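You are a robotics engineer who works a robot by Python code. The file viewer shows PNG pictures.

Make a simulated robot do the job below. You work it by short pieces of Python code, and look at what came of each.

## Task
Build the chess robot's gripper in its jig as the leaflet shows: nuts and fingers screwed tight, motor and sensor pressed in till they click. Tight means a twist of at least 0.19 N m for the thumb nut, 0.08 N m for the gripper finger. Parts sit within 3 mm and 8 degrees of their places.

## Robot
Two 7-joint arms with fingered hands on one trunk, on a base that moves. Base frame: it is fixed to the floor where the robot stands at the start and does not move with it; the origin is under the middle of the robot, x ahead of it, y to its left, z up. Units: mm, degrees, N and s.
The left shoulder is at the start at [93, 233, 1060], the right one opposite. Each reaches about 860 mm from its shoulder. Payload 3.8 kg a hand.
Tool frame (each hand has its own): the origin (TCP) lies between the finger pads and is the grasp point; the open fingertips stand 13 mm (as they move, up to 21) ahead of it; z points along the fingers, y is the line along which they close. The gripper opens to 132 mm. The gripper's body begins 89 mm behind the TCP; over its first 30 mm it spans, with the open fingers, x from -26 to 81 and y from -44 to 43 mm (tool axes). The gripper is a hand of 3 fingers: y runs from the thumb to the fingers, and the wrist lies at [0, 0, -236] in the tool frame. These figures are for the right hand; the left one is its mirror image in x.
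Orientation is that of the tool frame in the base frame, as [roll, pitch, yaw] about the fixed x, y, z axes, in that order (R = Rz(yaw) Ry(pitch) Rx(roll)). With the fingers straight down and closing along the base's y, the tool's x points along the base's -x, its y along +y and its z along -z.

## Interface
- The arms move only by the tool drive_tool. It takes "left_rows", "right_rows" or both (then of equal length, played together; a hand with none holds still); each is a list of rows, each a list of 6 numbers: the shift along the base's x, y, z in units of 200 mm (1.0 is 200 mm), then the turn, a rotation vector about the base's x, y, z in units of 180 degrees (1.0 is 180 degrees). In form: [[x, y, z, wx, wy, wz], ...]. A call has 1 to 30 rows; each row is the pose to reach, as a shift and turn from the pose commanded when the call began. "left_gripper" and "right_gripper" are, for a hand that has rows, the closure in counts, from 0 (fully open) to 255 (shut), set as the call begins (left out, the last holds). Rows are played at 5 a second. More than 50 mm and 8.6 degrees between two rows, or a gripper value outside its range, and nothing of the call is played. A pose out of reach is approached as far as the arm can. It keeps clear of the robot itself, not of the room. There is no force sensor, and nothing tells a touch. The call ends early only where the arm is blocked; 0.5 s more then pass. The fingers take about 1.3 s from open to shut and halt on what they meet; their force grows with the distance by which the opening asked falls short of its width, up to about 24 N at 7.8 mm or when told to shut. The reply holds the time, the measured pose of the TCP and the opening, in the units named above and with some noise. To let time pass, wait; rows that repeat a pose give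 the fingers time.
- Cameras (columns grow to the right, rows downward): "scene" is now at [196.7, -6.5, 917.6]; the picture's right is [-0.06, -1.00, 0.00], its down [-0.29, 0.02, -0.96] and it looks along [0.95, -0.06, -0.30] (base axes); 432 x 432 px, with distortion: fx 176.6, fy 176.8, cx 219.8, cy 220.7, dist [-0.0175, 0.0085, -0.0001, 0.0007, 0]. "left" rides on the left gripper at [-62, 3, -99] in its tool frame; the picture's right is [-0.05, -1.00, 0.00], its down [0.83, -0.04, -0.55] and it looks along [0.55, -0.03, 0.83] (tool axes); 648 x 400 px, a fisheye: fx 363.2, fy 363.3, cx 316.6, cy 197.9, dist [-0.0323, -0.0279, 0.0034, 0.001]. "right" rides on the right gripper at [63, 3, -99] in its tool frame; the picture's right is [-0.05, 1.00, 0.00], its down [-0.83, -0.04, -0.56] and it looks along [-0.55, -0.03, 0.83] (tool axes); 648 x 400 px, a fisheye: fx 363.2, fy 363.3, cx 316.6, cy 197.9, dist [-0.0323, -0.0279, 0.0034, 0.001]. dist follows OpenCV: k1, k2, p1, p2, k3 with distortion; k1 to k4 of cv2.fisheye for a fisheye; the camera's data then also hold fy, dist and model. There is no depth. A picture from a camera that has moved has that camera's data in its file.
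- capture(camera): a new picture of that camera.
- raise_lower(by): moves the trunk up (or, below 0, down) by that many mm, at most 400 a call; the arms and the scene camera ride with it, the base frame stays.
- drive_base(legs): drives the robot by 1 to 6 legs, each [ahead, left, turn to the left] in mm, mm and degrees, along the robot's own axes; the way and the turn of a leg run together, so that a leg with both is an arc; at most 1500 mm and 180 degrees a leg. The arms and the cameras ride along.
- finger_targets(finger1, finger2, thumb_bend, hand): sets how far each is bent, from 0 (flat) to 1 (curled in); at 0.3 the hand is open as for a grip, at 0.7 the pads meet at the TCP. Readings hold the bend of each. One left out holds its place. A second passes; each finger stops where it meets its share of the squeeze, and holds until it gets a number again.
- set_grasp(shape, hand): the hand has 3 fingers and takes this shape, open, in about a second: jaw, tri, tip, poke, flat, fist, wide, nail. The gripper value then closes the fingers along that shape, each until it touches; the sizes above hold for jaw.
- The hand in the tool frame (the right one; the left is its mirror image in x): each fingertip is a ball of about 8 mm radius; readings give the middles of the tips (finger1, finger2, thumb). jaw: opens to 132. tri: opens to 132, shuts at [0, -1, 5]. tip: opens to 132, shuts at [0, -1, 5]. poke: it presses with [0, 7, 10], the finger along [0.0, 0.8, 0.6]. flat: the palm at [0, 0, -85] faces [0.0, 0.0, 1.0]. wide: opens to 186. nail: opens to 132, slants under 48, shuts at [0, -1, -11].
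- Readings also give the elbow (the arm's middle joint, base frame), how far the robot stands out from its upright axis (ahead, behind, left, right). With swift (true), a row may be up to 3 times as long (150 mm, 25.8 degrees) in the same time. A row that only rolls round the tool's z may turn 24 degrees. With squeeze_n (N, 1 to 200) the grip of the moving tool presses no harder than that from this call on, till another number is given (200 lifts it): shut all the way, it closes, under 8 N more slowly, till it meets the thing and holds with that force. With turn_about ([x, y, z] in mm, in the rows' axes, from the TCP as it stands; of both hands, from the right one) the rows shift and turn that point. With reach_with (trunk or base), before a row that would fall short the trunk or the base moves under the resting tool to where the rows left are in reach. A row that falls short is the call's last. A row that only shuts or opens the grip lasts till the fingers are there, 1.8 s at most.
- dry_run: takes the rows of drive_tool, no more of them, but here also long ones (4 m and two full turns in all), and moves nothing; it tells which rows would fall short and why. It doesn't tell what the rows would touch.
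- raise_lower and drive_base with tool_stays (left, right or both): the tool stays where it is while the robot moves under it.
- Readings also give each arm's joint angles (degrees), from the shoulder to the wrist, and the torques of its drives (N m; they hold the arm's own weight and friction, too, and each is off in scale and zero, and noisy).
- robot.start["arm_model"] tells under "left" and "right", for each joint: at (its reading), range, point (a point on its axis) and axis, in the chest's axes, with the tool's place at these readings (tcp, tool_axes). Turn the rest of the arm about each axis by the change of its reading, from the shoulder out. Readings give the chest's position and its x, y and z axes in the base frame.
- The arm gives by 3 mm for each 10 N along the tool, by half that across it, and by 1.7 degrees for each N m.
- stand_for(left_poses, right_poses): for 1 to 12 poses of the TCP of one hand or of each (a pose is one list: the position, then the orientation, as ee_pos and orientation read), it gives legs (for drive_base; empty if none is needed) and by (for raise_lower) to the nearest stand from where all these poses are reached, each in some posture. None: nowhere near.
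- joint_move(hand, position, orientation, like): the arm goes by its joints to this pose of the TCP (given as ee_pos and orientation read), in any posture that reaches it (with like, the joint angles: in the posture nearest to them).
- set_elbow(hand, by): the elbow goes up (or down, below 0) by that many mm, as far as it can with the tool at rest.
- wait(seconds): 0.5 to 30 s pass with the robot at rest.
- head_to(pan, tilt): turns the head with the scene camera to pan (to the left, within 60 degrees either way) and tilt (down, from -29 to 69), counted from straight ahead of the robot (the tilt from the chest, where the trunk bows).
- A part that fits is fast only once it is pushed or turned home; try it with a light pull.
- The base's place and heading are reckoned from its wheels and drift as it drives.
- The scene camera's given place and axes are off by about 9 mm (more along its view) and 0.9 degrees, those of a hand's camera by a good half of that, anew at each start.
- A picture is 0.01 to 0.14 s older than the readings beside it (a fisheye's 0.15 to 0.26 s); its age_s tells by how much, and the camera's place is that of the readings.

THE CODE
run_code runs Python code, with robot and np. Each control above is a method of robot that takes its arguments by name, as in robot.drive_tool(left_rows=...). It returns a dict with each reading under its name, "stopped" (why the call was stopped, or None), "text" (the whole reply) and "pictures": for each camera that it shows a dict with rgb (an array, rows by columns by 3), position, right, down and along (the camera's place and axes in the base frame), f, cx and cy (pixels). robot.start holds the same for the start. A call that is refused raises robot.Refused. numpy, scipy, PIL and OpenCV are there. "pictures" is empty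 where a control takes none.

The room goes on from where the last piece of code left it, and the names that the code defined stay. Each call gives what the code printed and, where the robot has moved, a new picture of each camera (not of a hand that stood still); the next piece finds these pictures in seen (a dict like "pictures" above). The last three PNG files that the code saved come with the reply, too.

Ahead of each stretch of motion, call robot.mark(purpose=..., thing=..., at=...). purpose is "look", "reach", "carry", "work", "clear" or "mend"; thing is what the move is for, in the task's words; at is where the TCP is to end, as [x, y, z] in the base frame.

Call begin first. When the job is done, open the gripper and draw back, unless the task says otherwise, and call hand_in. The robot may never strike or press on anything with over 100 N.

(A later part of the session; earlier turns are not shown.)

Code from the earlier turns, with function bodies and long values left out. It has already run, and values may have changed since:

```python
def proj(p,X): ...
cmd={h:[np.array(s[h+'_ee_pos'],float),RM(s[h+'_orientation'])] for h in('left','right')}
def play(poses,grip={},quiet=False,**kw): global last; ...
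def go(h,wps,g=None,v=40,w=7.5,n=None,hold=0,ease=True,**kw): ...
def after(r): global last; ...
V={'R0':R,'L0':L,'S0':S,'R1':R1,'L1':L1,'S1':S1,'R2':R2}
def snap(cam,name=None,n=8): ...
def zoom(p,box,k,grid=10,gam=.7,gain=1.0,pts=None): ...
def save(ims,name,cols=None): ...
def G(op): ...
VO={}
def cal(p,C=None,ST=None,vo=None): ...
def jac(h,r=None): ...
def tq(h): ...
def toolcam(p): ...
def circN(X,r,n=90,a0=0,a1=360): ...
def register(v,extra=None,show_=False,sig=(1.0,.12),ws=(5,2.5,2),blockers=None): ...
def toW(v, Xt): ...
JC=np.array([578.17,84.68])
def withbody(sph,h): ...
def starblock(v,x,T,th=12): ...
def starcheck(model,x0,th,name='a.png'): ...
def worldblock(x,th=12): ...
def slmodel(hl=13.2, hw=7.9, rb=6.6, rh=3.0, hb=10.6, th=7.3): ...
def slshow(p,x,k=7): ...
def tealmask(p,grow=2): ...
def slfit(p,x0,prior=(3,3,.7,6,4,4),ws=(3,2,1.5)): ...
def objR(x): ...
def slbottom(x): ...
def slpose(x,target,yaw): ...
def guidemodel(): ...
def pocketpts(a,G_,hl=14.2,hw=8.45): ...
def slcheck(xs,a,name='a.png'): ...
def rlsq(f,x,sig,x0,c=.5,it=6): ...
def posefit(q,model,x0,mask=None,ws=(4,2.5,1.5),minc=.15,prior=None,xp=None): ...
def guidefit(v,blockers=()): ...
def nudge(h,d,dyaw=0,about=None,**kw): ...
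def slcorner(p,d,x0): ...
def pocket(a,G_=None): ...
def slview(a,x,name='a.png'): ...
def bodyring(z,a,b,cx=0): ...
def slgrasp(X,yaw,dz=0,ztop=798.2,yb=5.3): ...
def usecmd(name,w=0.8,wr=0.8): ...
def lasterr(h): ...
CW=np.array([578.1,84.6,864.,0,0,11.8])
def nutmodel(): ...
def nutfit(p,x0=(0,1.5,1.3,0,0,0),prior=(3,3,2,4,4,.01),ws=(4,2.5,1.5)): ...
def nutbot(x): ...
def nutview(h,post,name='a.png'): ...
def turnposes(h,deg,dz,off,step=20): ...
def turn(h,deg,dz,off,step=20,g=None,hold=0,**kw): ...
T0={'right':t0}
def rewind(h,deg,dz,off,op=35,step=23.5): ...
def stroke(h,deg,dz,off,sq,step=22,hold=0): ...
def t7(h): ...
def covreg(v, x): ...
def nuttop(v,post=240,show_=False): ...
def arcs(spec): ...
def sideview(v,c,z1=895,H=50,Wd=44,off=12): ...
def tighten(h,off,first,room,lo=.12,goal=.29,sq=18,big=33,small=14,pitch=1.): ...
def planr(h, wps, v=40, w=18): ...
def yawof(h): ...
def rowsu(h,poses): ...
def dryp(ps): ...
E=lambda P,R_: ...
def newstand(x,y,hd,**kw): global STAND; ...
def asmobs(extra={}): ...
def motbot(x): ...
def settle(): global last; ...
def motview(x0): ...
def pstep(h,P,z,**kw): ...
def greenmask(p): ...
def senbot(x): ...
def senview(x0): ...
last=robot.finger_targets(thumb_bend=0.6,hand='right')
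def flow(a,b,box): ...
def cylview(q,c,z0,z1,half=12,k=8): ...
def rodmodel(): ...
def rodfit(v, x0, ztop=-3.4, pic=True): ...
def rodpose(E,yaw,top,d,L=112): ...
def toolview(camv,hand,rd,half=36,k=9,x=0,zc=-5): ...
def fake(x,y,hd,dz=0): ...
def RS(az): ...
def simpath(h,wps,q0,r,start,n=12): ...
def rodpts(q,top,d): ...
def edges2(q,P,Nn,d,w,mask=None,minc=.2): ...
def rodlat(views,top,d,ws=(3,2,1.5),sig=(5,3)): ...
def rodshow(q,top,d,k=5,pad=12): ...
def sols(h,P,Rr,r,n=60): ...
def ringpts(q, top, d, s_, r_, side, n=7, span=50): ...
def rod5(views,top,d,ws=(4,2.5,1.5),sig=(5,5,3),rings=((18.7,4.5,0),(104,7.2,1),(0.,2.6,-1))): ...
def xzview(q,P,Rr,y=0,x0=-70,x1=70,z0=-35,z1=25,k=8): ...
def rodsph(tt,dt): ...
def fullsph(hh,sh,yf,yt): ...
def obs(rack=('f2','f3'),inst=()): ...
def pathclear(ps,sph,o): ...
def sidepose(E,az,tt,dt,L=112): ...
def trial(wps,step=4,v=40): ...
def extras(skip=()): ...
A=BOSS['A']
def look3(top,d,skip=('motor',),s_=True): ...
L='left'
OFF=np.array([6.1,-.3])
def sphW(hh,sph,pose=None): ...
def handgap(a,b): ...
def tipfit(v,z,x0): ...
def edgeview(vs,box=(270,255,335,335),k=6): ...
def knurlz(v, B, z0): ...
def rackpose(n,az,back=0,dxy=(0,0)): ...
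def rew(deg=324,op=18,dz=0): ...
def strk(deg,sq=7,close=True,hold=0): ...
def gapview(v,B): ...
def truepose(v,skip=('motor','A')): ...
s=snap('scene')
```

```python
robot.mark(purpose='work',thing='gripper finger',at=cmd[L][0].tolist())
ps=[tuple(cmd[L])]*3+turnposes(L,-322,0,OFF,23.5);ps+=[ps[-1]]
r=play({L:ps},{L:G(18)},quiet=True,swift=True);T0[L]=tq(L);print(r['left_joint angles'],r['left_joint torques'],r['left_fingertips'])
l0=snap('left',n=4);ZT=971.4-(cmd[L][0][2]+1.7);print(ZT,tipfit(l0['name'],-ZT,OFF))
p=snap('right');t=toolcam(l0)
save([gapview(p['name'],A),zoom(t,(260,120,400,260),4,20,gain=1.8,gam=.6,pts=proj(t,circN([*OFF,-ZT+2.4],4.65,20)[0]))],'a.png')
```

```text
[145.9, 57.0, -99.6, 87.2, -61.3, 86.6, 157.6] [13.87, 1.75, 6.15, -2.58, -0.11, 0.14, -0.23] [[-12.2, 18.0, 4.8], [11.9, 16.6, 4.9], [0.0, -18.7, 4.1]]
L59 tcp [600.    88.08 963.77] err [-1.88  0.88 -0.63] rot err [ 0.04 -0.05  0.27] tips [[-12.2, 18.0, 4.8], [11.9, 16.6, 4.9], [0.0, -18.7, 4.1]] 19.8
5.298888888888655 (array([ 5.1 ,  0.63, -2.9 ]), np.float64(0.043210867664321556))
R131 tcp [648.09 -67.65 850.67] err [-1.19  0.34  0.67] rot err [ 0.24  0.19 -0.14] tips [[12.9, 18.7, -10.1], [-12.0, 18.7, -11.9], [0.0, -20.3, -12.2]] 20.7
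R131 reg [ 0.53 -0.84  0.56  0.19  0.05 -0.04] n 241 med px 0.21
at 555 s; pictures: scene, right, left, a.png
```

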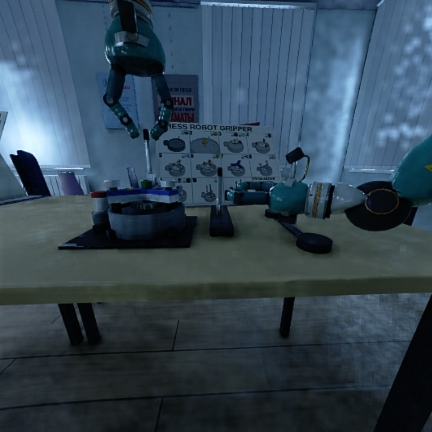

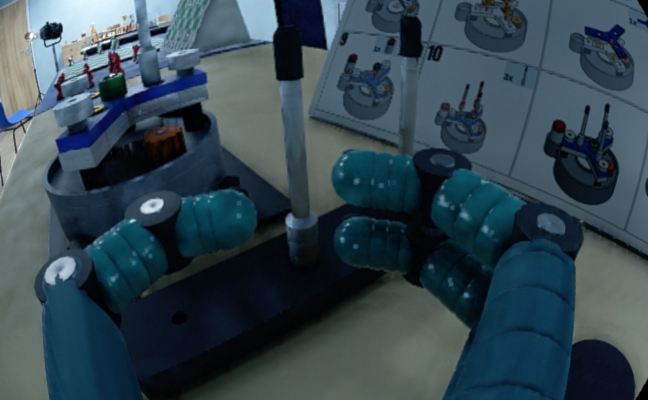

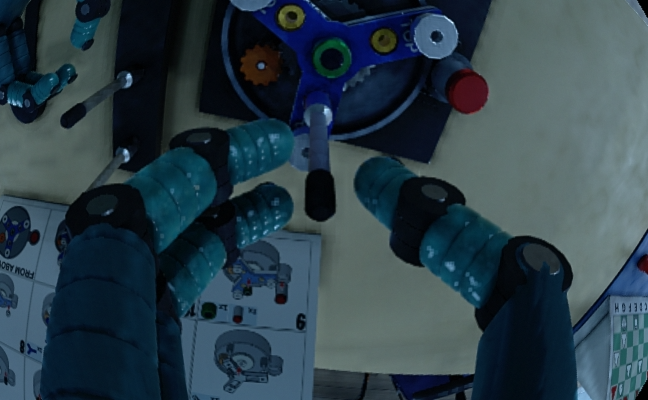

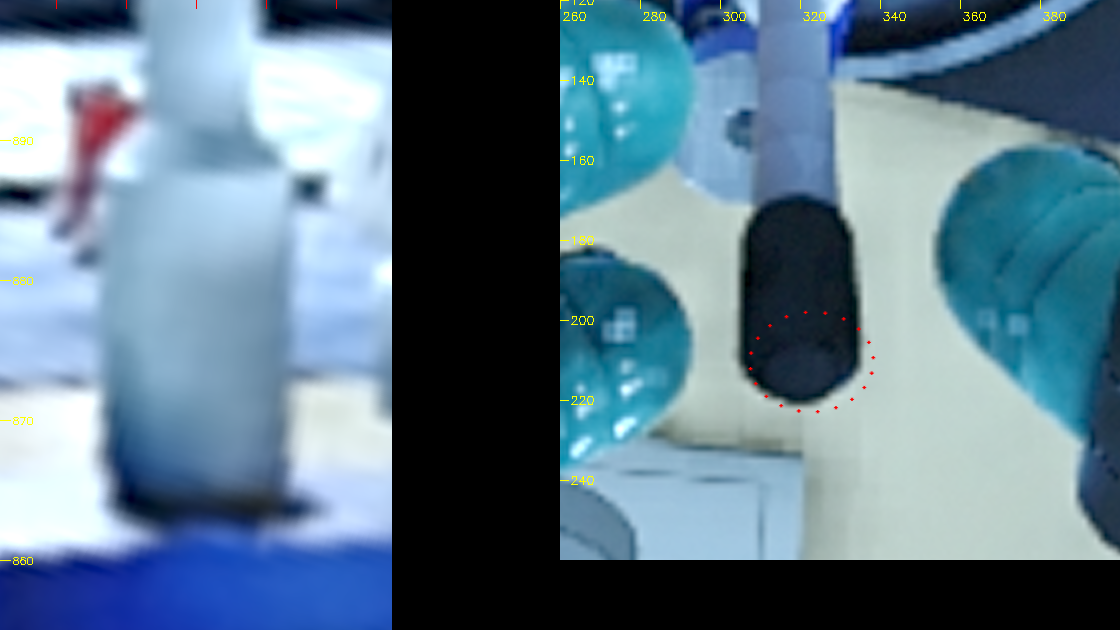

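```python
def pinch(sq,shift=(0,0)):
    P=cmd[L][0]+cmd[L][1].apply([shift[0],shift[1],0])
    r=play({L:[(P,cmd[L][1])]},{L:255},squeeze_n=sq,quiet=True);print('pinch',r['left_fingertips']);return r
def lat(): 
    J=jac(L);dt=tq(L)-T0[L];w=np.array([.3,.3,.3,.4,4,4,4]);F=np.linalg.lstsq((J[:3].T*w[:,None]),-dt*w,rcond=None)[0];return np.round(F,1)
def spin(deg,step=18,hold=0,pitch=.8):
    ps=turnposes(L,deg,deg/360*pitch,OFF,step);ps+=[ps[-1]]*hold
    r=play({L:ps},quiet=True,swift=True);f=np.array(r['left_fingertips'])
    print('t',r['time_s'],'q7',r['left_joint angles'][6],'t7 %.3f'%t7(L),'F',lat(),'finger y',f[1,1],'thumb y',f[2,1],r['stopped']);return t7(L),f[1,1]-f[2,1]
pinch(10,(-.5,.45))
tau,gp=spin(160)
if tau<.08 and gp>16: tau,gp=spin(160,hold=1)
p=snap('right');l=snap('left');t=toolcam(l)
save([gapview(p['name'],A),zoom(t,(260,120,400,260),4,20,gain=1.8,gam=.6,pts=proj(t,circN([*OFF,-ZT+2.4],4.65,20)[0]))],'a.png')
```

```text
pinch [[-11.9, 4.2, 3.1], [12.8, 9.4, 4.8], [-0.1, -10.6, 2.9]]
t 558.4 q7 -0.8 t7 0.027 F [ 2.4  3.9 -2.7] finger y 4.9 thumb y -4.4 None
R132 tcp [648.07 -67.37 850.83] err [-1.21  0.62  0.83] rot err [ 0.23  0.2  -0.13] tips [[12.9, 18.7, -10.1], [-12.0, 18.7, -11.9], [0.0, -20.3, -12.2]] 20.7
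L60 tcp [611.76  95.67 963.06] err [ 0.41  2.04 -0.98] rot err [ 0.24 -0.06  0.03] tips [[-11.9, 2.3, 3.6], [11.6, 4.9, 5.4], [-0.1, -4.4, 3.2]] 0.1
R132 reg [ 0.74  0.47 -0.65  0.13  0.1  -0.01] n 238 med px 0.23
at 558 s; pictures: scene, right, left, a.png
```

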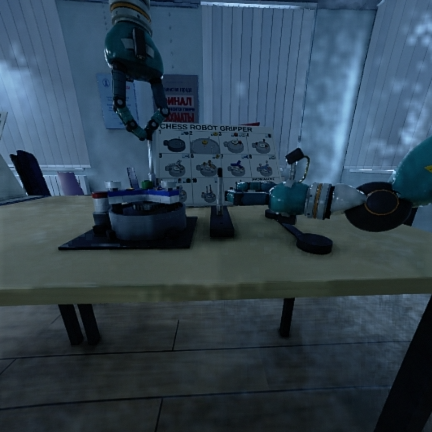

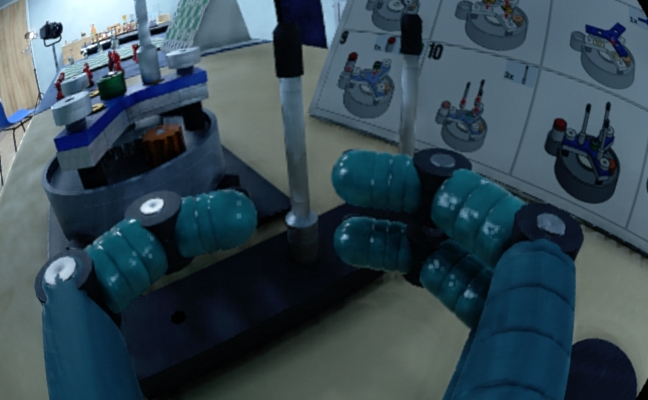

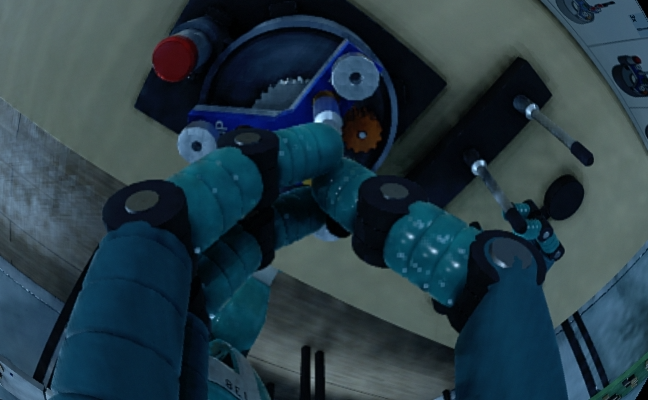

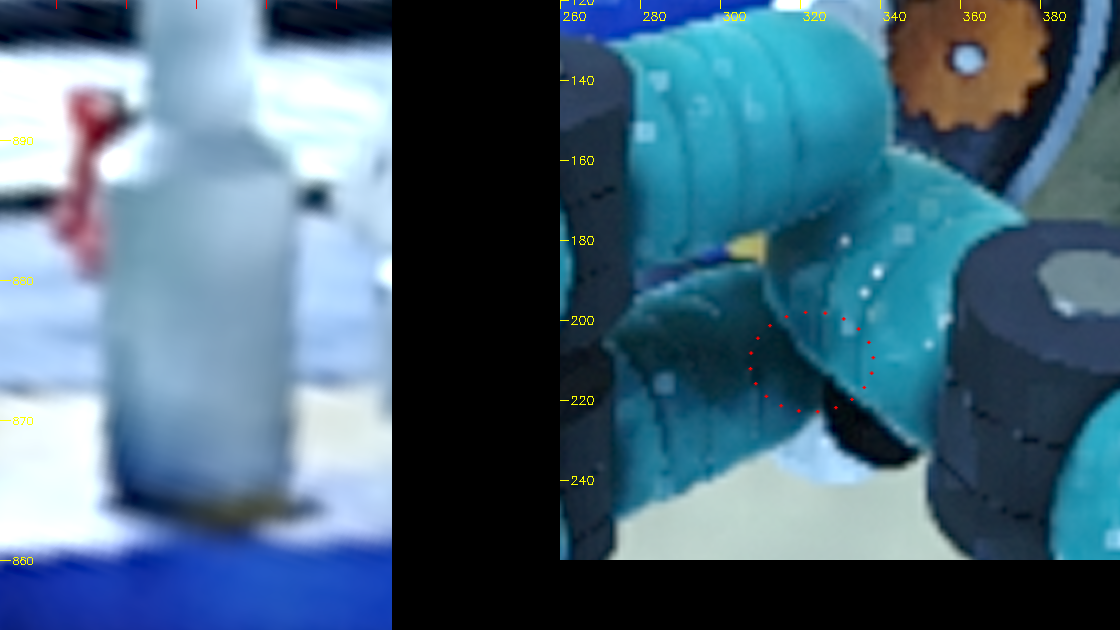

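```python
r=play({L:[tuple(cmd[L])]*4},{L:G(14)},quiet=True);T0[L]=tq(L);print(r['left_joint torques'],r['left_fingertips'])
l0=snap('left',n=4);X,e=tipfit(l0['name'],-ZT,OFF);print(X,e)
p=snap('right');t=toolcam(l0)
save([zoom(cal(V[v]),(128,30,172,90),8,10,gain=1.3,gam=.8) for v in('R128','R129','R130','R131',p['name'])],'a.png')
save([zoom(t,(260,120,400,260),4,20,gain=1.8,gam=.6,pts=proj(t,circN([*OFF,-ZT+2.4],4.65,20)[0]))],'b.png')
```

```text
[14.88, 2.67, 6.23, -1.54, -0.09, 0.14, -0.17] [[-11.9, 15.1, 4.5], [12.0, 14.7, 4.7], [0.0, -16.0, 4.5]]
L61 tcp [609.87  94.01 964.58] err [-1.49  0.38  0.53] rot err [ 0.13 -0.03  0.12] tips [[-11.9, 15.1, 4.5], [12.0, 14.7, 4.7], [0.0, -16.0, 4.5]] 14.6
[ 5.71 -2.29 -2.9 ] 0.07775095069904182
R133 tcp [647.99 -67.64 850.88] err [-1.29  0.35  0.88] rot err [ 0.25  0.18 -0.14] tips [[12.9, 18.7, -10.1], [-12.0, 18.7, -11.9], [0.0, -20.3, -12.2]] 20.7
at 560 s; pictures: scene, right, left, a.png, b.png
```

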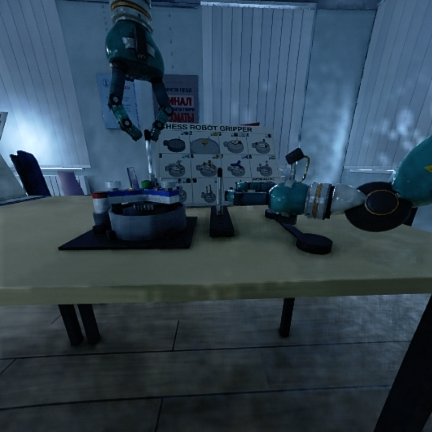

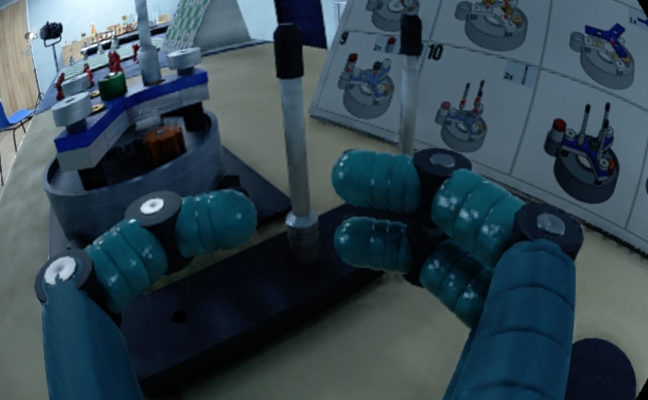

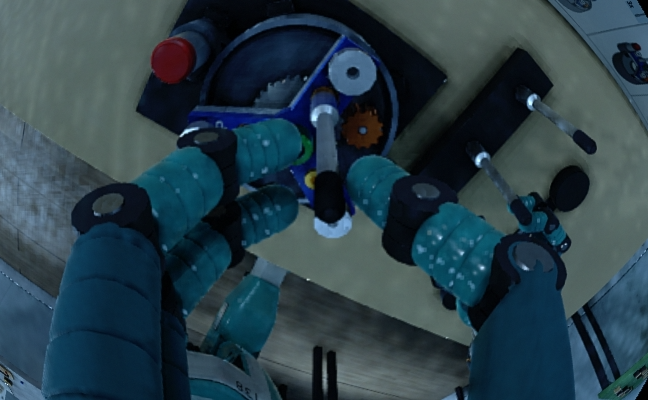

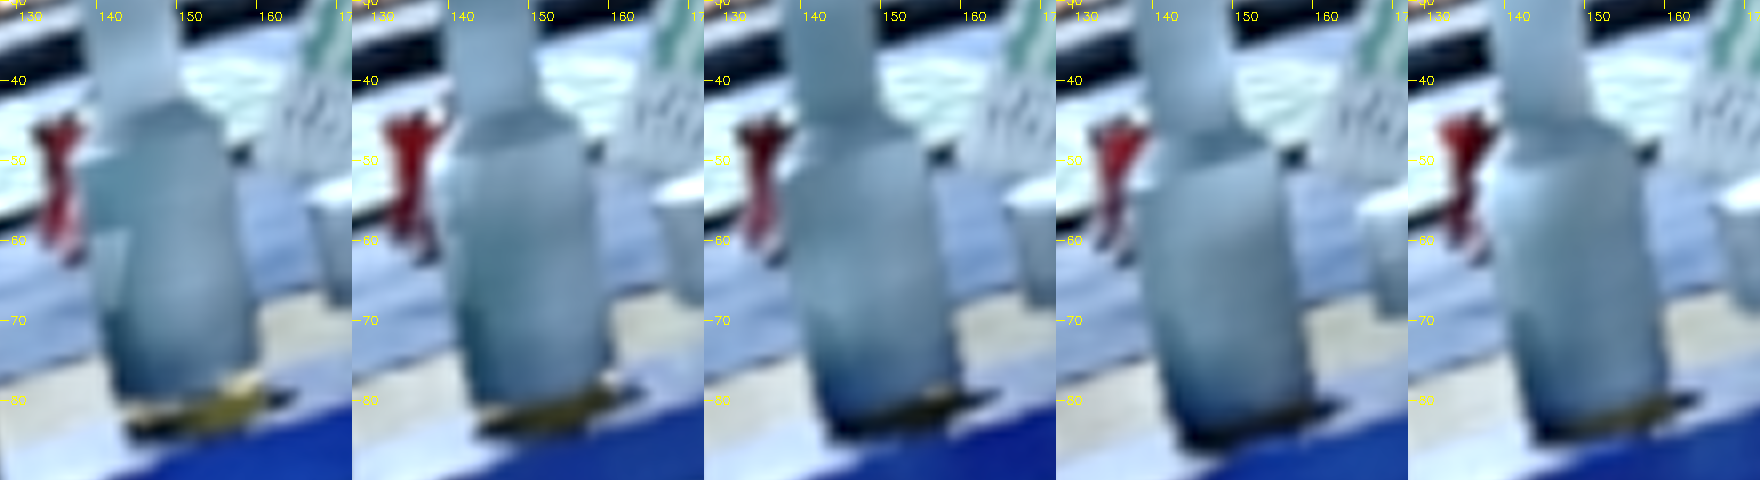

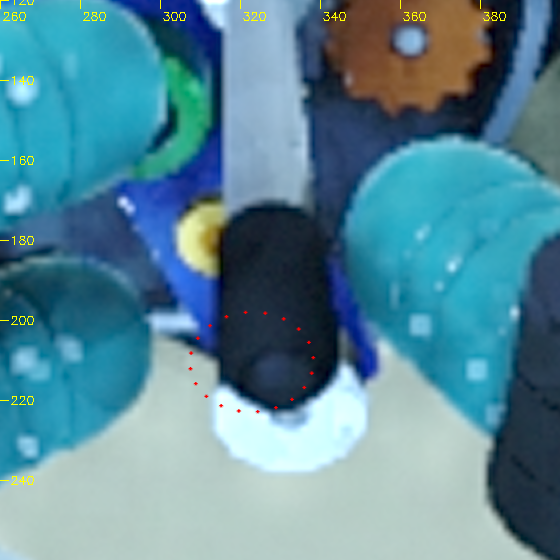

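```python
pinch(18,(.3,-2.2));print('t7 %.3f'%t7(L),lat())
la=snap('left',n=3);ims=[la]
for i in range(8):
    tau,gp=spin(6,pitch=1.)
    if tau>.135 or gp<14: break
settle();print('t7 %.3f'%t7(L),lat(),last['left_fingertips'])
l=snap('left');ims.append(l)
save([zoom(toolcam(x_),(260,120,400,260),4,20,gain=1.8,gam=.6,pts=proj(t,circN([*OFF,-ZT+2.4],4.65,20)[0])) for x_ in ims],'a.png')
```

```text
pinch [[-12.0, 9.3, 5.1], [12.3, 11.4, 6.4], [0.1, -11.3, 4.7]]
t7 0.027 [ 0.5  0.1 -0.1]
L62 tcp [611.06  92.39 962.79] err [-1.57  0.57 -1.26] rot err [0.23 0.09 0.37] tips [[-12.0, 9.3, 5.1], [12.3, 11.4, 6.4], [0.1, -11.3, 4.7]] 1.4
t 561.2 q7 -6.3 t7 0.047 F [ 0.4 -0.3 -0.3] finger y 11.4 thumb y -7.6 None
t 562.3 q7 -12.0 t7 0.067 F [ 0.3 -0.3 -2.6] finger y 11.4 thumb y -7.6 None
t 562.9 q7 -18.0 t7 0.087 F [ 0.1 -0.7 -2.4] finger y 11.4 thumb y -7.6 None
t 563.4 q7 -23.9 t7 0.107 F [ 0.   0.6 -2.7] finger y 11.4 thumb y -7.6 None
t 563.9 q7 -29.5 t7 0.117 F [ 1.4  0.2 -2.7] finger y 10.0 thumb y -7.6 None
t 564.5 q7 -35.4 t7 0.117 F [ 0.1 -0.5 -2.1] finger y 10.0 thumb y -7.6 None
t 565.2 q7 -41.8 t7 0.087 F [-0.4 -0.6 -2.4] finger y 9.8 thumb y -7.6 None
t 565.7 q7 -47.6 t7 0.127 F [-0.  -0.7 -2.6] finger y 9.8 thumb y -7.6 None
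t7 0.047 [ 0.8  0.1 -2.8] [[-11.9, 0.3, 2.1], [12.4, 9.8, 4.2], [0.2, -7.6, 3.2]]
L63 tcp [613.15  87.75 963.56] err [-1.34  0.54 -0.35] rot err [0.21 0.23 0.17] tips [[-11.9, 0.3, 2.1], [12.4, 9.8, 4.2], [0.2, -7.6, 3.2]] 0.1
at 566 s; pictures: scene, left, a.png
```

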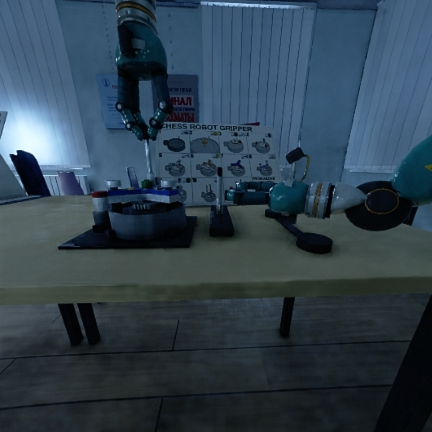

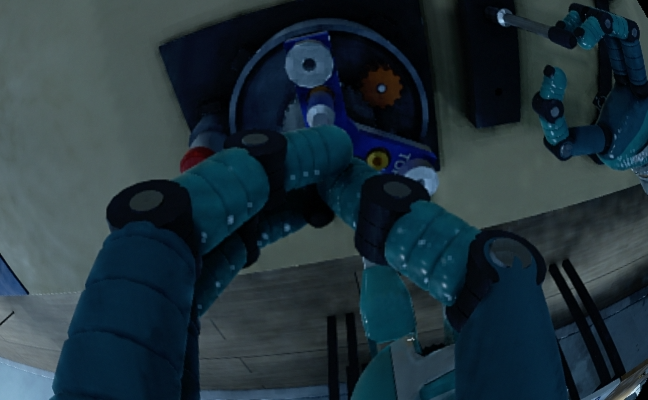

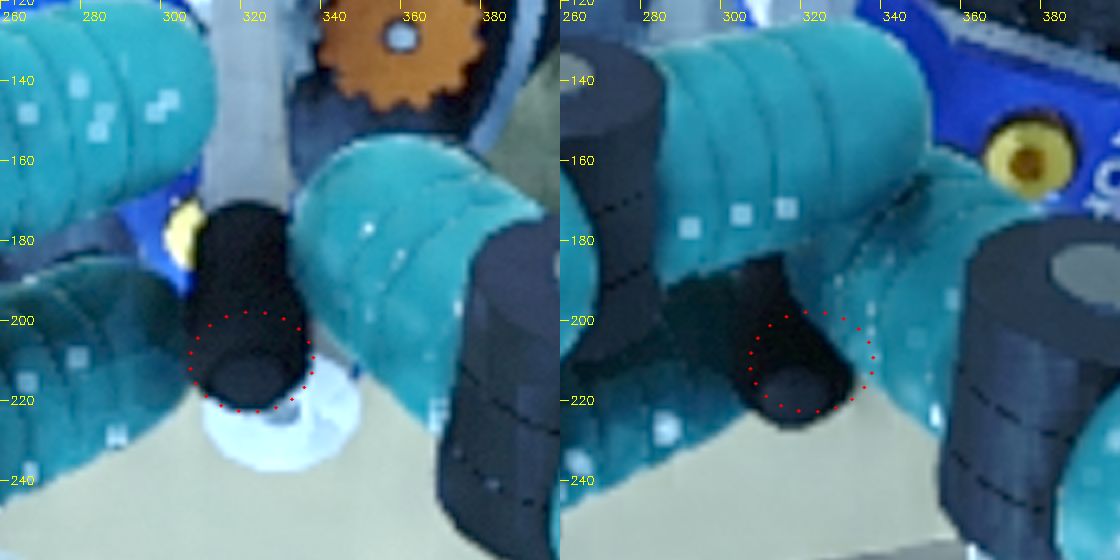

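```python
r=play({L:[tuple(cmd[L])]*3},{L:G(12)},quiet=True);T0[L]=tq(L);print('free t7 %.3f'%t7(L))
l0=snap('left',n=4);X,e=tipfit(l0['name'],-ZT,OFF);print(X,e)
P=cmd[L][0]+cmd[L][1].apply([X[0]-5.5,X[1]+1.0,0])
r=play({L:[(P,cmd[L][1])]*4},{L:255},squeeze_n=24,quiet=True);print(r['left_fingertips'],'t7 %.3f'%t7(L),lat())
for i in range(5):
    tau,gp=spin(12 if i<2 else 8,pitch=1.)
    if tau>.15 or gp<14: break
l=snap('left')
save([zoom(toolcam(x_),(260,120,400,260),4,20,gain=1.8,gam=.6,pts=proj(t,circN([*OFF,-ZT+2.4],4.65,20)[0])) for x_ in(l0,l)],'a.png')
```

```text
free t7 -0.013
L64 tcp [612.65  87.6  963.86] err [-1.83  0.39 -0.05] rot err [0.19 0.23 0.1 ] tips [[-12.1, 13.6, 4.6], [11.5, 14.1, 5.5], [0.1, -14.0, 3.6]] 12.2
[ 4.8  -0.69 -2.9 ] 0.03884249017534783
[[-12.2, -1.5, 1.8], [12.2, 11.4, 5.7], [0.5, -6.4, 3.1]] t7 0.007 [-0.  -1.2 -1. ]
t 570.3 q7 -59.4 t7 0.007 F [ 0.1 -0.7 -1. ] finger y 9.6 thumb y -6.4 None
t 571.1 q7 -70.8 t7 0.007 F [ 1.1  0.1 -0.2] finger y 9.6 thumb y -7.2 None
t 571.8 q7 -78.7 t7 0.047 F [ 0.9 -0.4 -0.3] finger y 9.6 thumb y -7.2 None
t 572.5 q7 -86.3 t7 0.077 F [ 1.3 -0.2  0.1] finger y 9.6 thumb y -7.2 None
t 573.2 q7 -94.0 t7 -0.033 F [ 1.9 -0.2  0.1] finger y 9.6 thumb y -5.7 None
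L65 tcp [611.45  82.41 964.03] err [-1.56 -0.58  0.25] rot err [ 0.   -0.24  0.04] tips [[-11.6, 1.8, 2.6], [12.3, 9.6, 5.1], [-0.4, -5.7, 2.5]] 0.1
at 573 s; pictures: scene, left, a.png
```

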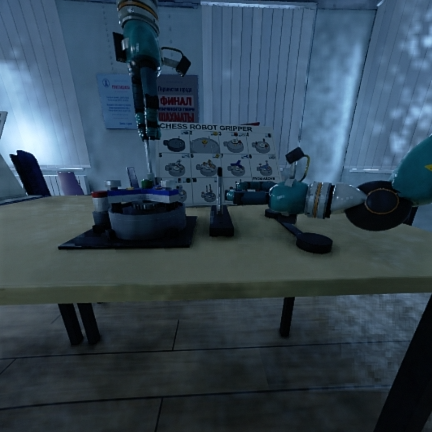

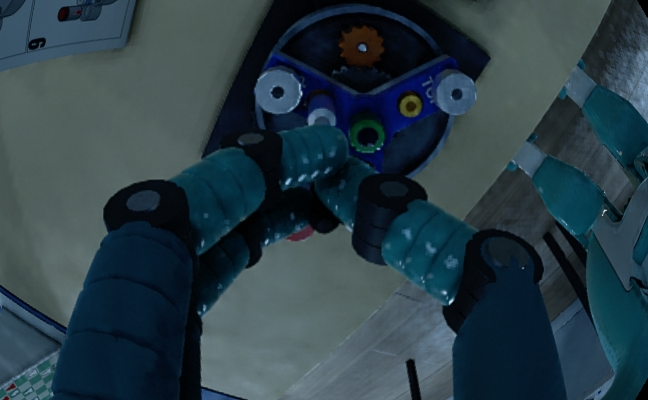

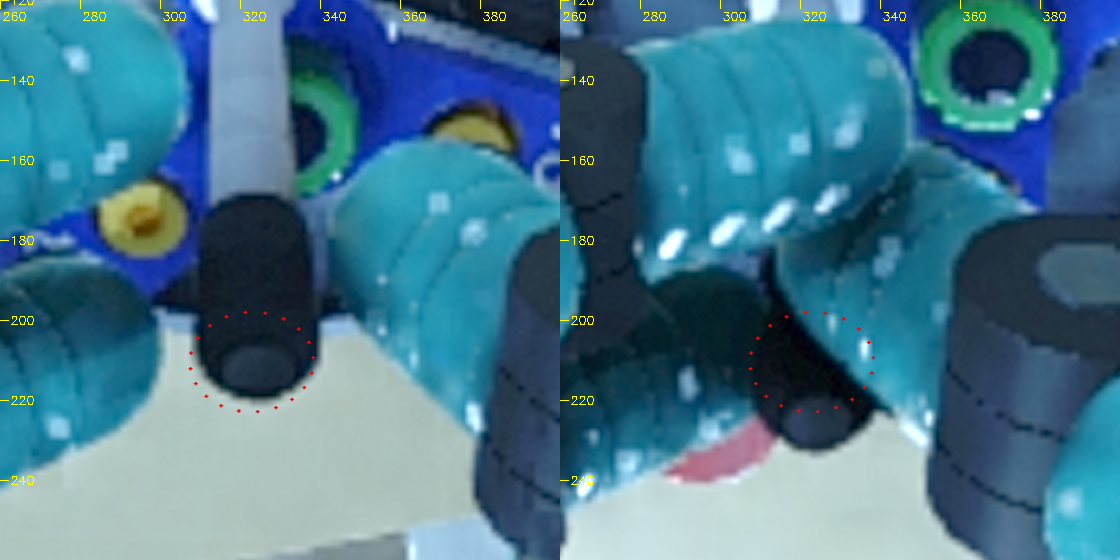

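```python
def ft(**kw):
    r=robot.finger_targets(hand='left',**kw);after(r);print('ft',r['time_s'],r['left_fingertips'],r['left_bend'],'t7 %.3f'%t7(L),lat(),r['stopped']);return r
r=play({L:[tuple(cmd[L])]*3},{L:G(12)},quiet=True,squeeze_n=20);T0[L]=tq(L);print('free t7 %.3f'%t7(L),r['left_bend'])
l0=snap('left',n=4);X,e=tipfit(l0['name'],-ZT,OFF);print(X,e)
dx=np.array([X[0]-5.3,X[1]+.8,0])
if np.linalg.norm(dx)>.7: go(L,[(cmd[L][0]+cmd[L][1].apply(dx),None)],quiet=True,n=1)
ft(finger2=.8,thumb_bend=.8)
la=snap('left',n=3)
for i in range(6):
    tau,gp=spin(9 if i<2 else 6,pitch=1.)
    if tau>.145 or gp<14: break
l=snap('left')
save([zoom(toolcam(x_),(260,120,400,260),4,20,gain=1.8,gam=.6,pts=proj(t,circN([*OFF,-ZT+2.4],4.65,20)[0])) for x_ in(l0,la,l)],'a.png')
```

```text
free t7 -0.013 [0.67, 0.66, 0.66]
L66 tcp [611.93  83.98 964.27] err [-1.08  0.98  0.49] rot err [ 0.08 -0.28  0.15] tips [[-12.7, 14.3, 5.3], [12.0, 13.9, 5.5], [0.6, -15.1, 3.6]] 12.5
[ 6.18 -1.43 -2.9 ] 0.1045432963262156
ft 575.9 [[-12.7, 14.3, 5.3], [12.1, 11.7, 4.5], [0.9, -5.2, 1.1]] [0.67, 0.68, 0.69] t7 -0.013 [-3.  -2.6 -2.2] None
L67 tcp [609.44  83.25 962.08] err [-2.53 -0.06 -1.7 ] rot err [ 0.13 -0.18  0.17] tips [[-12.7, 14.3, 5.3], [12.1, 11.7, 4.5], [0.9, -5.2, 1.1]] 7.6
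t 576.6 q7 -102.7 t7 0.057 F [-3.7 -2.8 -1.6] finger y 11.7 thumb y -5.2 None
t 577.2 q7 -111.1 t7 0.107 F [-2.5 -2.4 -1.4] finger y 11.7 thumb y -5.2 None
t 577.8 q7 -116.9 t7 0.107 F [-2.7 -2.5 -2.1] finger y 11.7 thumb y -5.2 None
t 578.4 q7 -122.8 t7 0.137 F [-2.5 -2.6 -1.6] finger y 11.7 thumb y -4.5 None
t 579.1 q7 -128.7 t7 0.087 F [-3.1 -3.4 -3.5] finger y 11.7 thumb y -3.9 None
t 579.7 q7 -134.7 t7 0.067 F [-4.  -4.1 -1.7] finger y 11.7 thumb y -3.9 None
L68 tcp [605.77  81.07 961.27] err [-2.06 -0.83 -2.39] rot err [0.07 0.06 0.1 ] tips [[-12.7, 14.3, 5.3], [12.1, 11.7, 4.5], [0.2, -3.9, -0.6]] 6.1
at 580 s; pictures: scene, right, left, a.png
```

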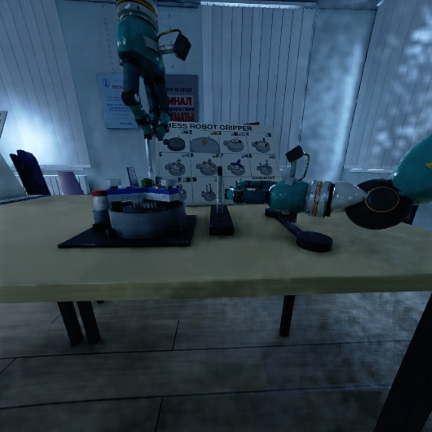

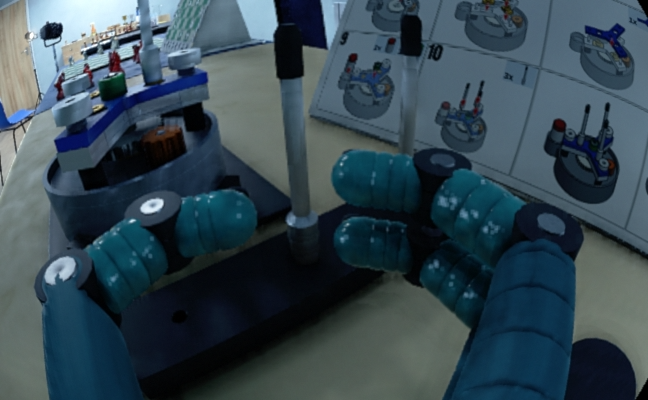

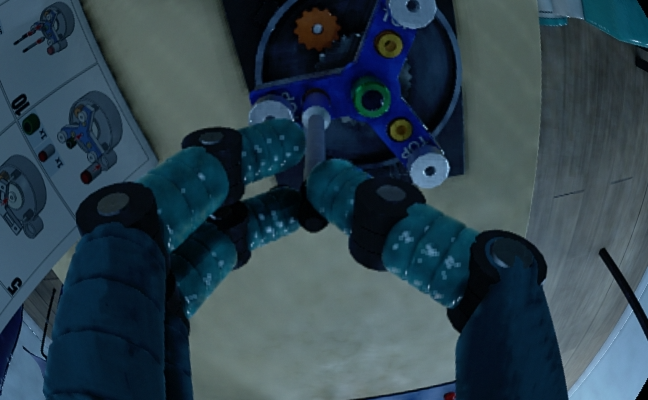

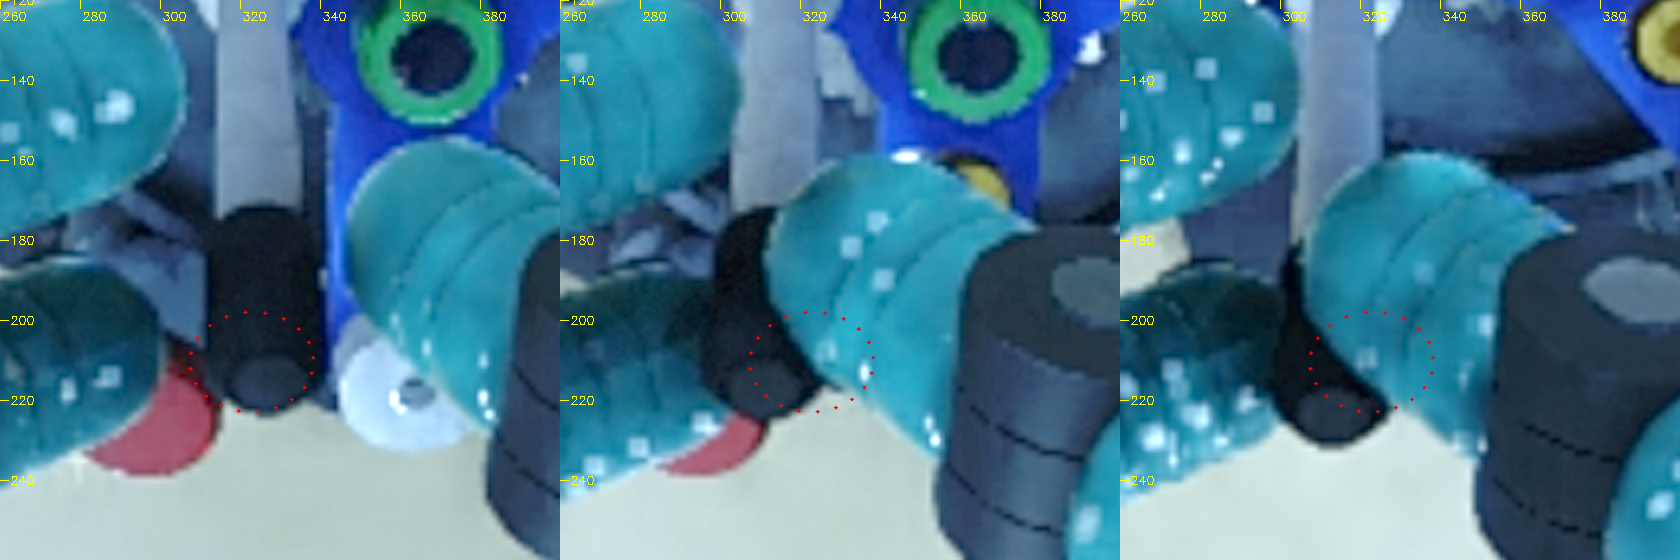

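```python
ps=[tuple(cmd[L])]*3+turnposes(L,-60,0,OFF,20);ps+=[ps[-1]]
r=play({L:ps},{L:G(13)},quiet=True,swift=True,squeeze_n=24);T0[L]=tq(L);print('free t7 %.3f'%t7(L),r['left_bend'],r['left_joint angles'][6])
l0=snap('left',n=4);X,e=tipfit(l0['name'],-ZT,OFF);print(X,e)
dx=np.array([X[0]-5.0,X[1]+.3,0])
if np.linalg.norm(dx)>.6: go(L,[(cmd[L][0]+cmd[L][1].apply(dx),None)],quiet=True,n=1)
ft(finger2=.8,thumb_bend=.71)
la=snap('left',n=3)
tau,gp=spin(36,step=18,pitch=1.)
for i in range(2): settle();print('t7 %.3f'%t7(L))
l=snap('left')
save([zoom(toolcam(x_),(260,120,400,260),4,20,gain=1.8,gam=.6,pts=proj(t,circN([*OFF,-ZT+2.4],4.65,20)[0])) for x_ in(l0,la,l)],'a.png')
```

```text
free t7 -0.063 [0.66, 0.67, 0.69] -76.9
L69 tcp [612.08  84.68 962.92] err [-1.15 -0.07 -0.75] rot err [ 0.05  0.09 -0.03] tips [[-11.9, 14.5, 5.0], [12.5, 13.3, 4.7], [0.1, -6.3, 0.4]] 10.0
[ 5.91 -0.62 -2.9 ] 0.11227956330254533
ft 583.7 [[-11.9, 14.5, 5.0], [11.9, 8.7, 3.3], [-0.2, -10.0, 3.9]] [0.66, 0.71, 0.69] t7 -0.043 [ 2.6  1.6 -1.9] None
L70 tcp [613.6   85.98 962.25] err [ 1.29  0.97 -1.41] rot err [ 0.11 -0.01  0.08] tips [[-11.9, 14.5, 5.0], [11.9, 8.7, 3.3], [-0.2, -10.0, 3.9]] 11.8
t 584.6 q7 -111.4 t7 0.037 F [ 3.9  1.1 -2.5] finger y 8.7 thumb y -7.6 None
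t7 -0.003
t7 0.007
L71 tcp [609.52  82.83 961.2 ] err [ 0.11  0.23 -2.36] rot err [-0.01 -0.22  0.22] tips [[-11.9, 14.5, 5.0], [11.3, 8.8, 3.0], [-0.2, -7.3, 4.3]] 9.9
at 586 s; pictures: scene, right, left, a.png
```

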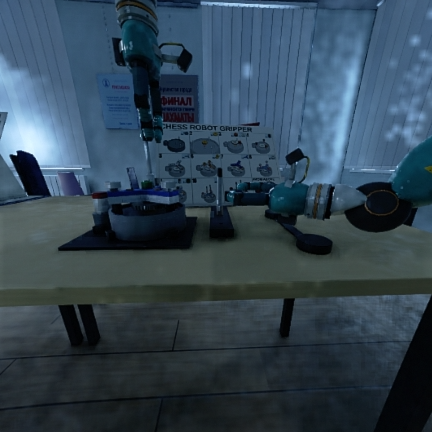

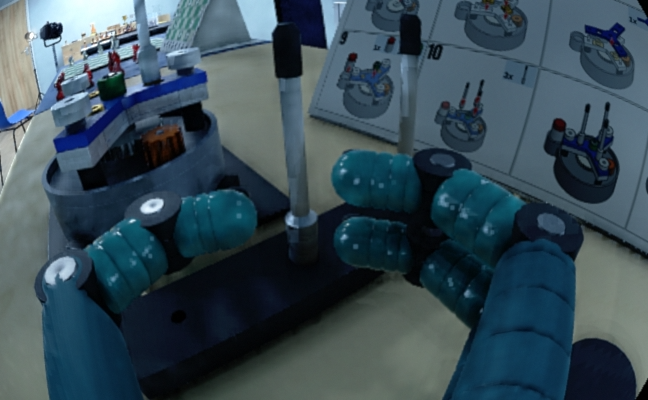

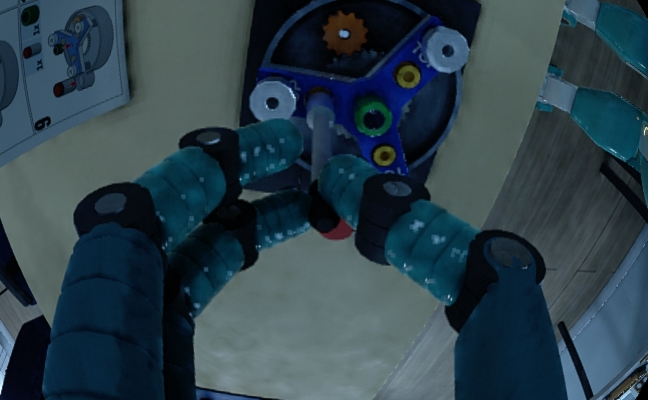

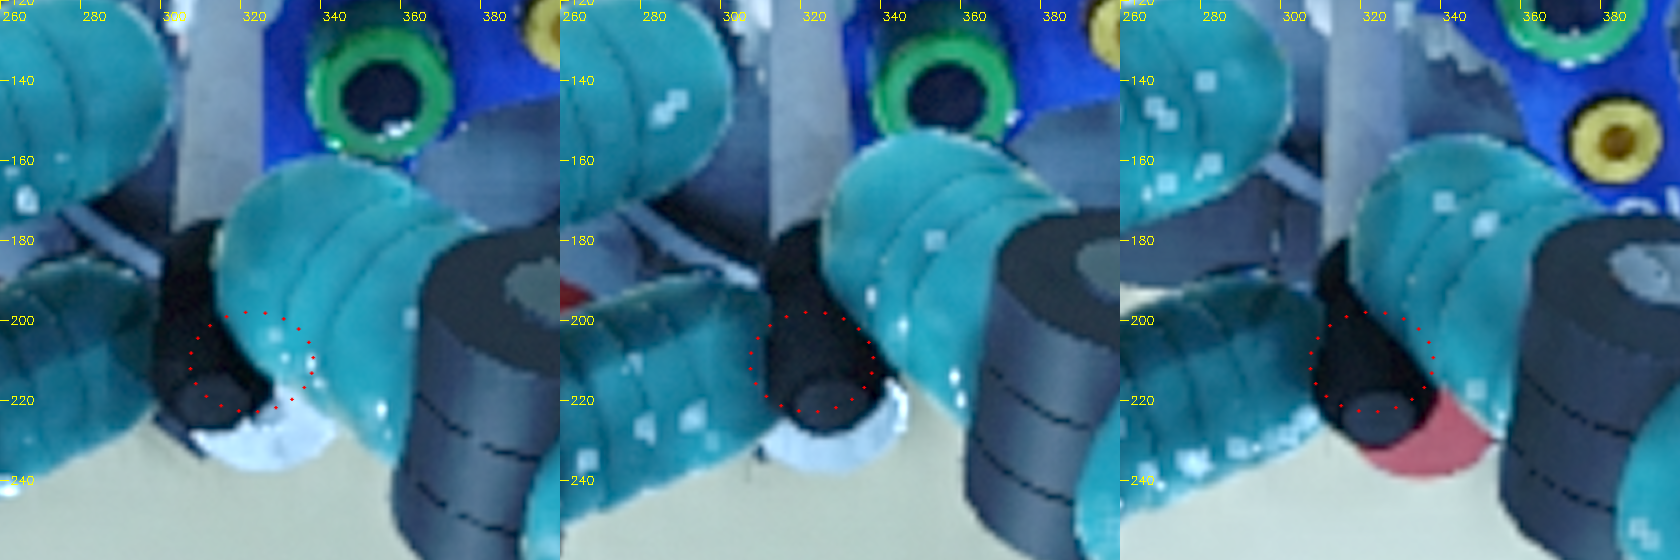

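```python
r=ft(finger1=.63,finger2=.63,thumb_bend=.63)
f=np.array(r['left_fingertips'])
if f[1,1]>14 and f[2,1]<-14:
    ps=turnposes(L,-170,0,OFF,23);ps+=[ps[-1]]*2
    r=play({L:ps},quiet=True,swift=True);T0[L]=tq(L);print('free t7 %.3f'%t7(L),r['left_fingertips'],r['left_joint angles'][6])
l0=snap('left',n=6);X,e=tipfit(l0['name'],-ZT,OFF);print(X,e);p=snap('right')
save([gapview(p['name'],A),zoom(toolcam(l0),(260,120,400,260),4,20,gain=1.8,gam=.6,pts=proj(t,circN([*OFF,-ZT+2.4],4.65,20)[0]))],'a.png')
```

```text
ft 586.7 [[-11.4, 18.6, 4.9], [12.4, 20.3, 5.0], [0.8, -20.7, 3.4]] [0.63, 0.63, 0.63] t7 0.007 [-0.4  1.7 -0.1] None
free t7 0.047 [[-11.4, 18.6, 4.9], [12.4, 20.3, 5.0], [0.8, -20.7, 3.4]] 55.3
L72 tcp [605.36  94.64 962.76] err [-0.54  0.39 -0.8 ] rot err [0.11 0.09 0.28] tips [[-11.4, 18.6, 4.9], [12.4, 20.3, 5.0], [0.8, -20.7, 3.4]] 26.9
[ 5.03 -1.78 -2.9 ] 0.1611174272785173
R134 tcp [648.06 -67.64 850.77] err [-1.22  0.35  0.77] rot err [ 0.25  0.2  -0.13] tips [[12.9, 18.7, -10.1], [-12.0, 18.7, -11.9], [0.0, -20.3, -12.2]] 20.7
R134 reg [ 0.41  0.49 -0.32  0.2   0.05  0.04] n 231 med px 0.23
at 589 s; pictures: scene, left, a.png
```

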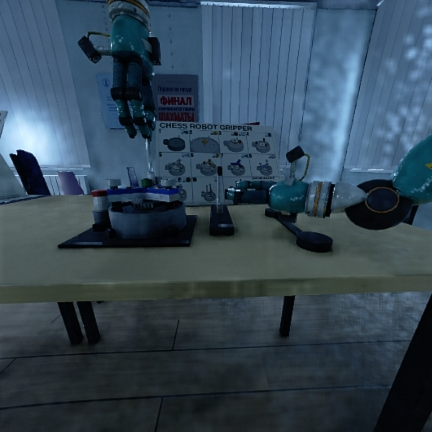

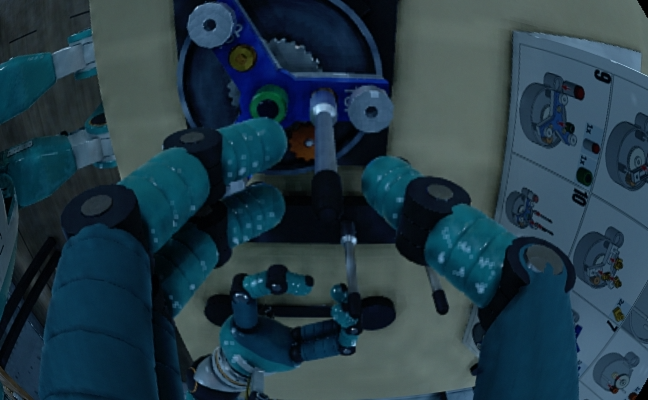

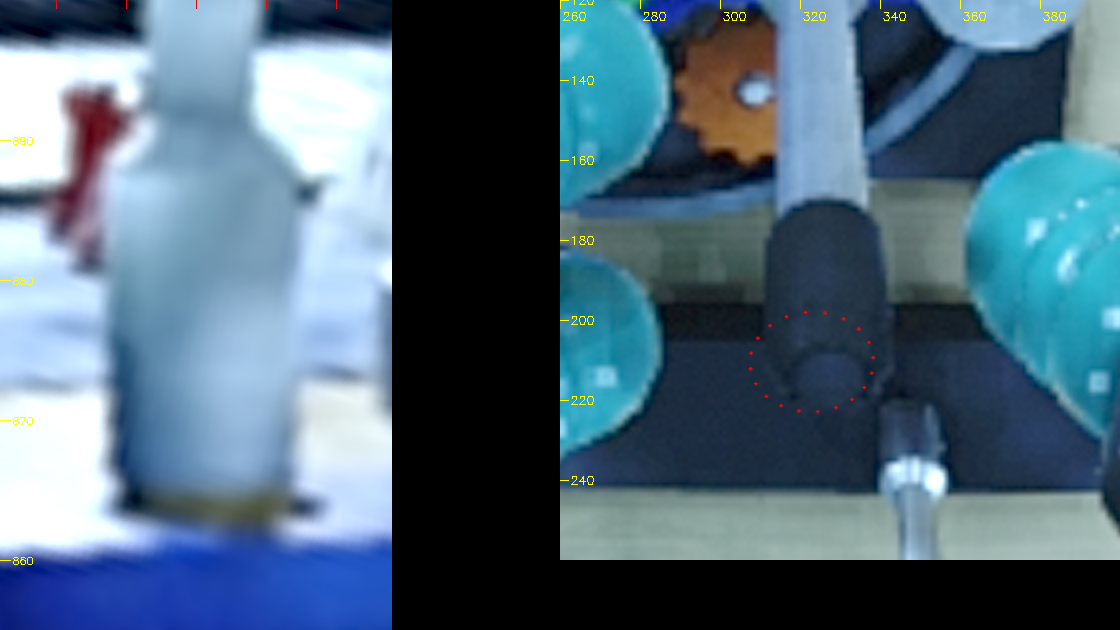

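```python
go(L,[(cmd[L][0]+cmd[L][1].apply([.2,-1.4,0]),None)],quiet=True,n=1);T0[L]=tq(L)
ft(finger2=.8,thumb_bend=.715)
ims=[snap('left',n=3)]
for i in range(5):
    tau,gp=spin(18,step=18,pitch=1.)
    if tau>.14 or gp<15.5: break
settle();print('t7 %.3f'%t7(L))
ims.append(snap('left'))
save([zoom(toolcam(x_),(260,120,400,260),4,20,gain=1.8,gam=.6,pts=proj(t,circN([*OFF,-ZT+2.4],4.65,20)[0])) for x_ in ims],'a.png')
```

```text
ft 590.6 [[-11.4, 18.6, 4.9], [12.0, 10.4, 2.5], [0.4, -6.9, 4.0]] [0.63, 0.7, 0.7] t7 0.007 [ 1.4  0.5 -0.9] None
L73 tcp [606.52  93.73 963.51] err [-0.79 -0.53 -0.05] rot err [ 0.19 -0.04  0.11] tips [[-11.4, 18.6, 4.9], [12.0, 10.4, 2.5], [0.4, -6.9, 4.0]] 14.1
t 591.4 q7 37.2 t7 0.067 F [-1.2 -1.3 -2.4] finger y 5.8 thumb y -11.8 None
t 592.1 q7 19.4 t7 0.007 F [-2.2 -2.1 -1. ] finger y 6.6 thumb y -9.3 None
t 592.8 q7 1.2 t7 0.087 F [-2.6 -3.8 -0.9] finger y 7.3 thumb y -8.5 None
t 593.6 q7 -16.5 t7 0.067 F [-2.8 -5.  -2.8] finger y 6.0 thumb y -7.0 None
t7 0.027
L74 tcp [612.85  89.99 962.2 ] err [-1.01 -1.34 -1.16] rot err [-0.08 -0.04 -0.23] tips [[-11.4, 18.6, 4.9], [12.6, 6.0, 0.9], [-0.1, -7.0, 3.1]] 13.8
at 594 s; pictures: scene, right, left, a.png
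```

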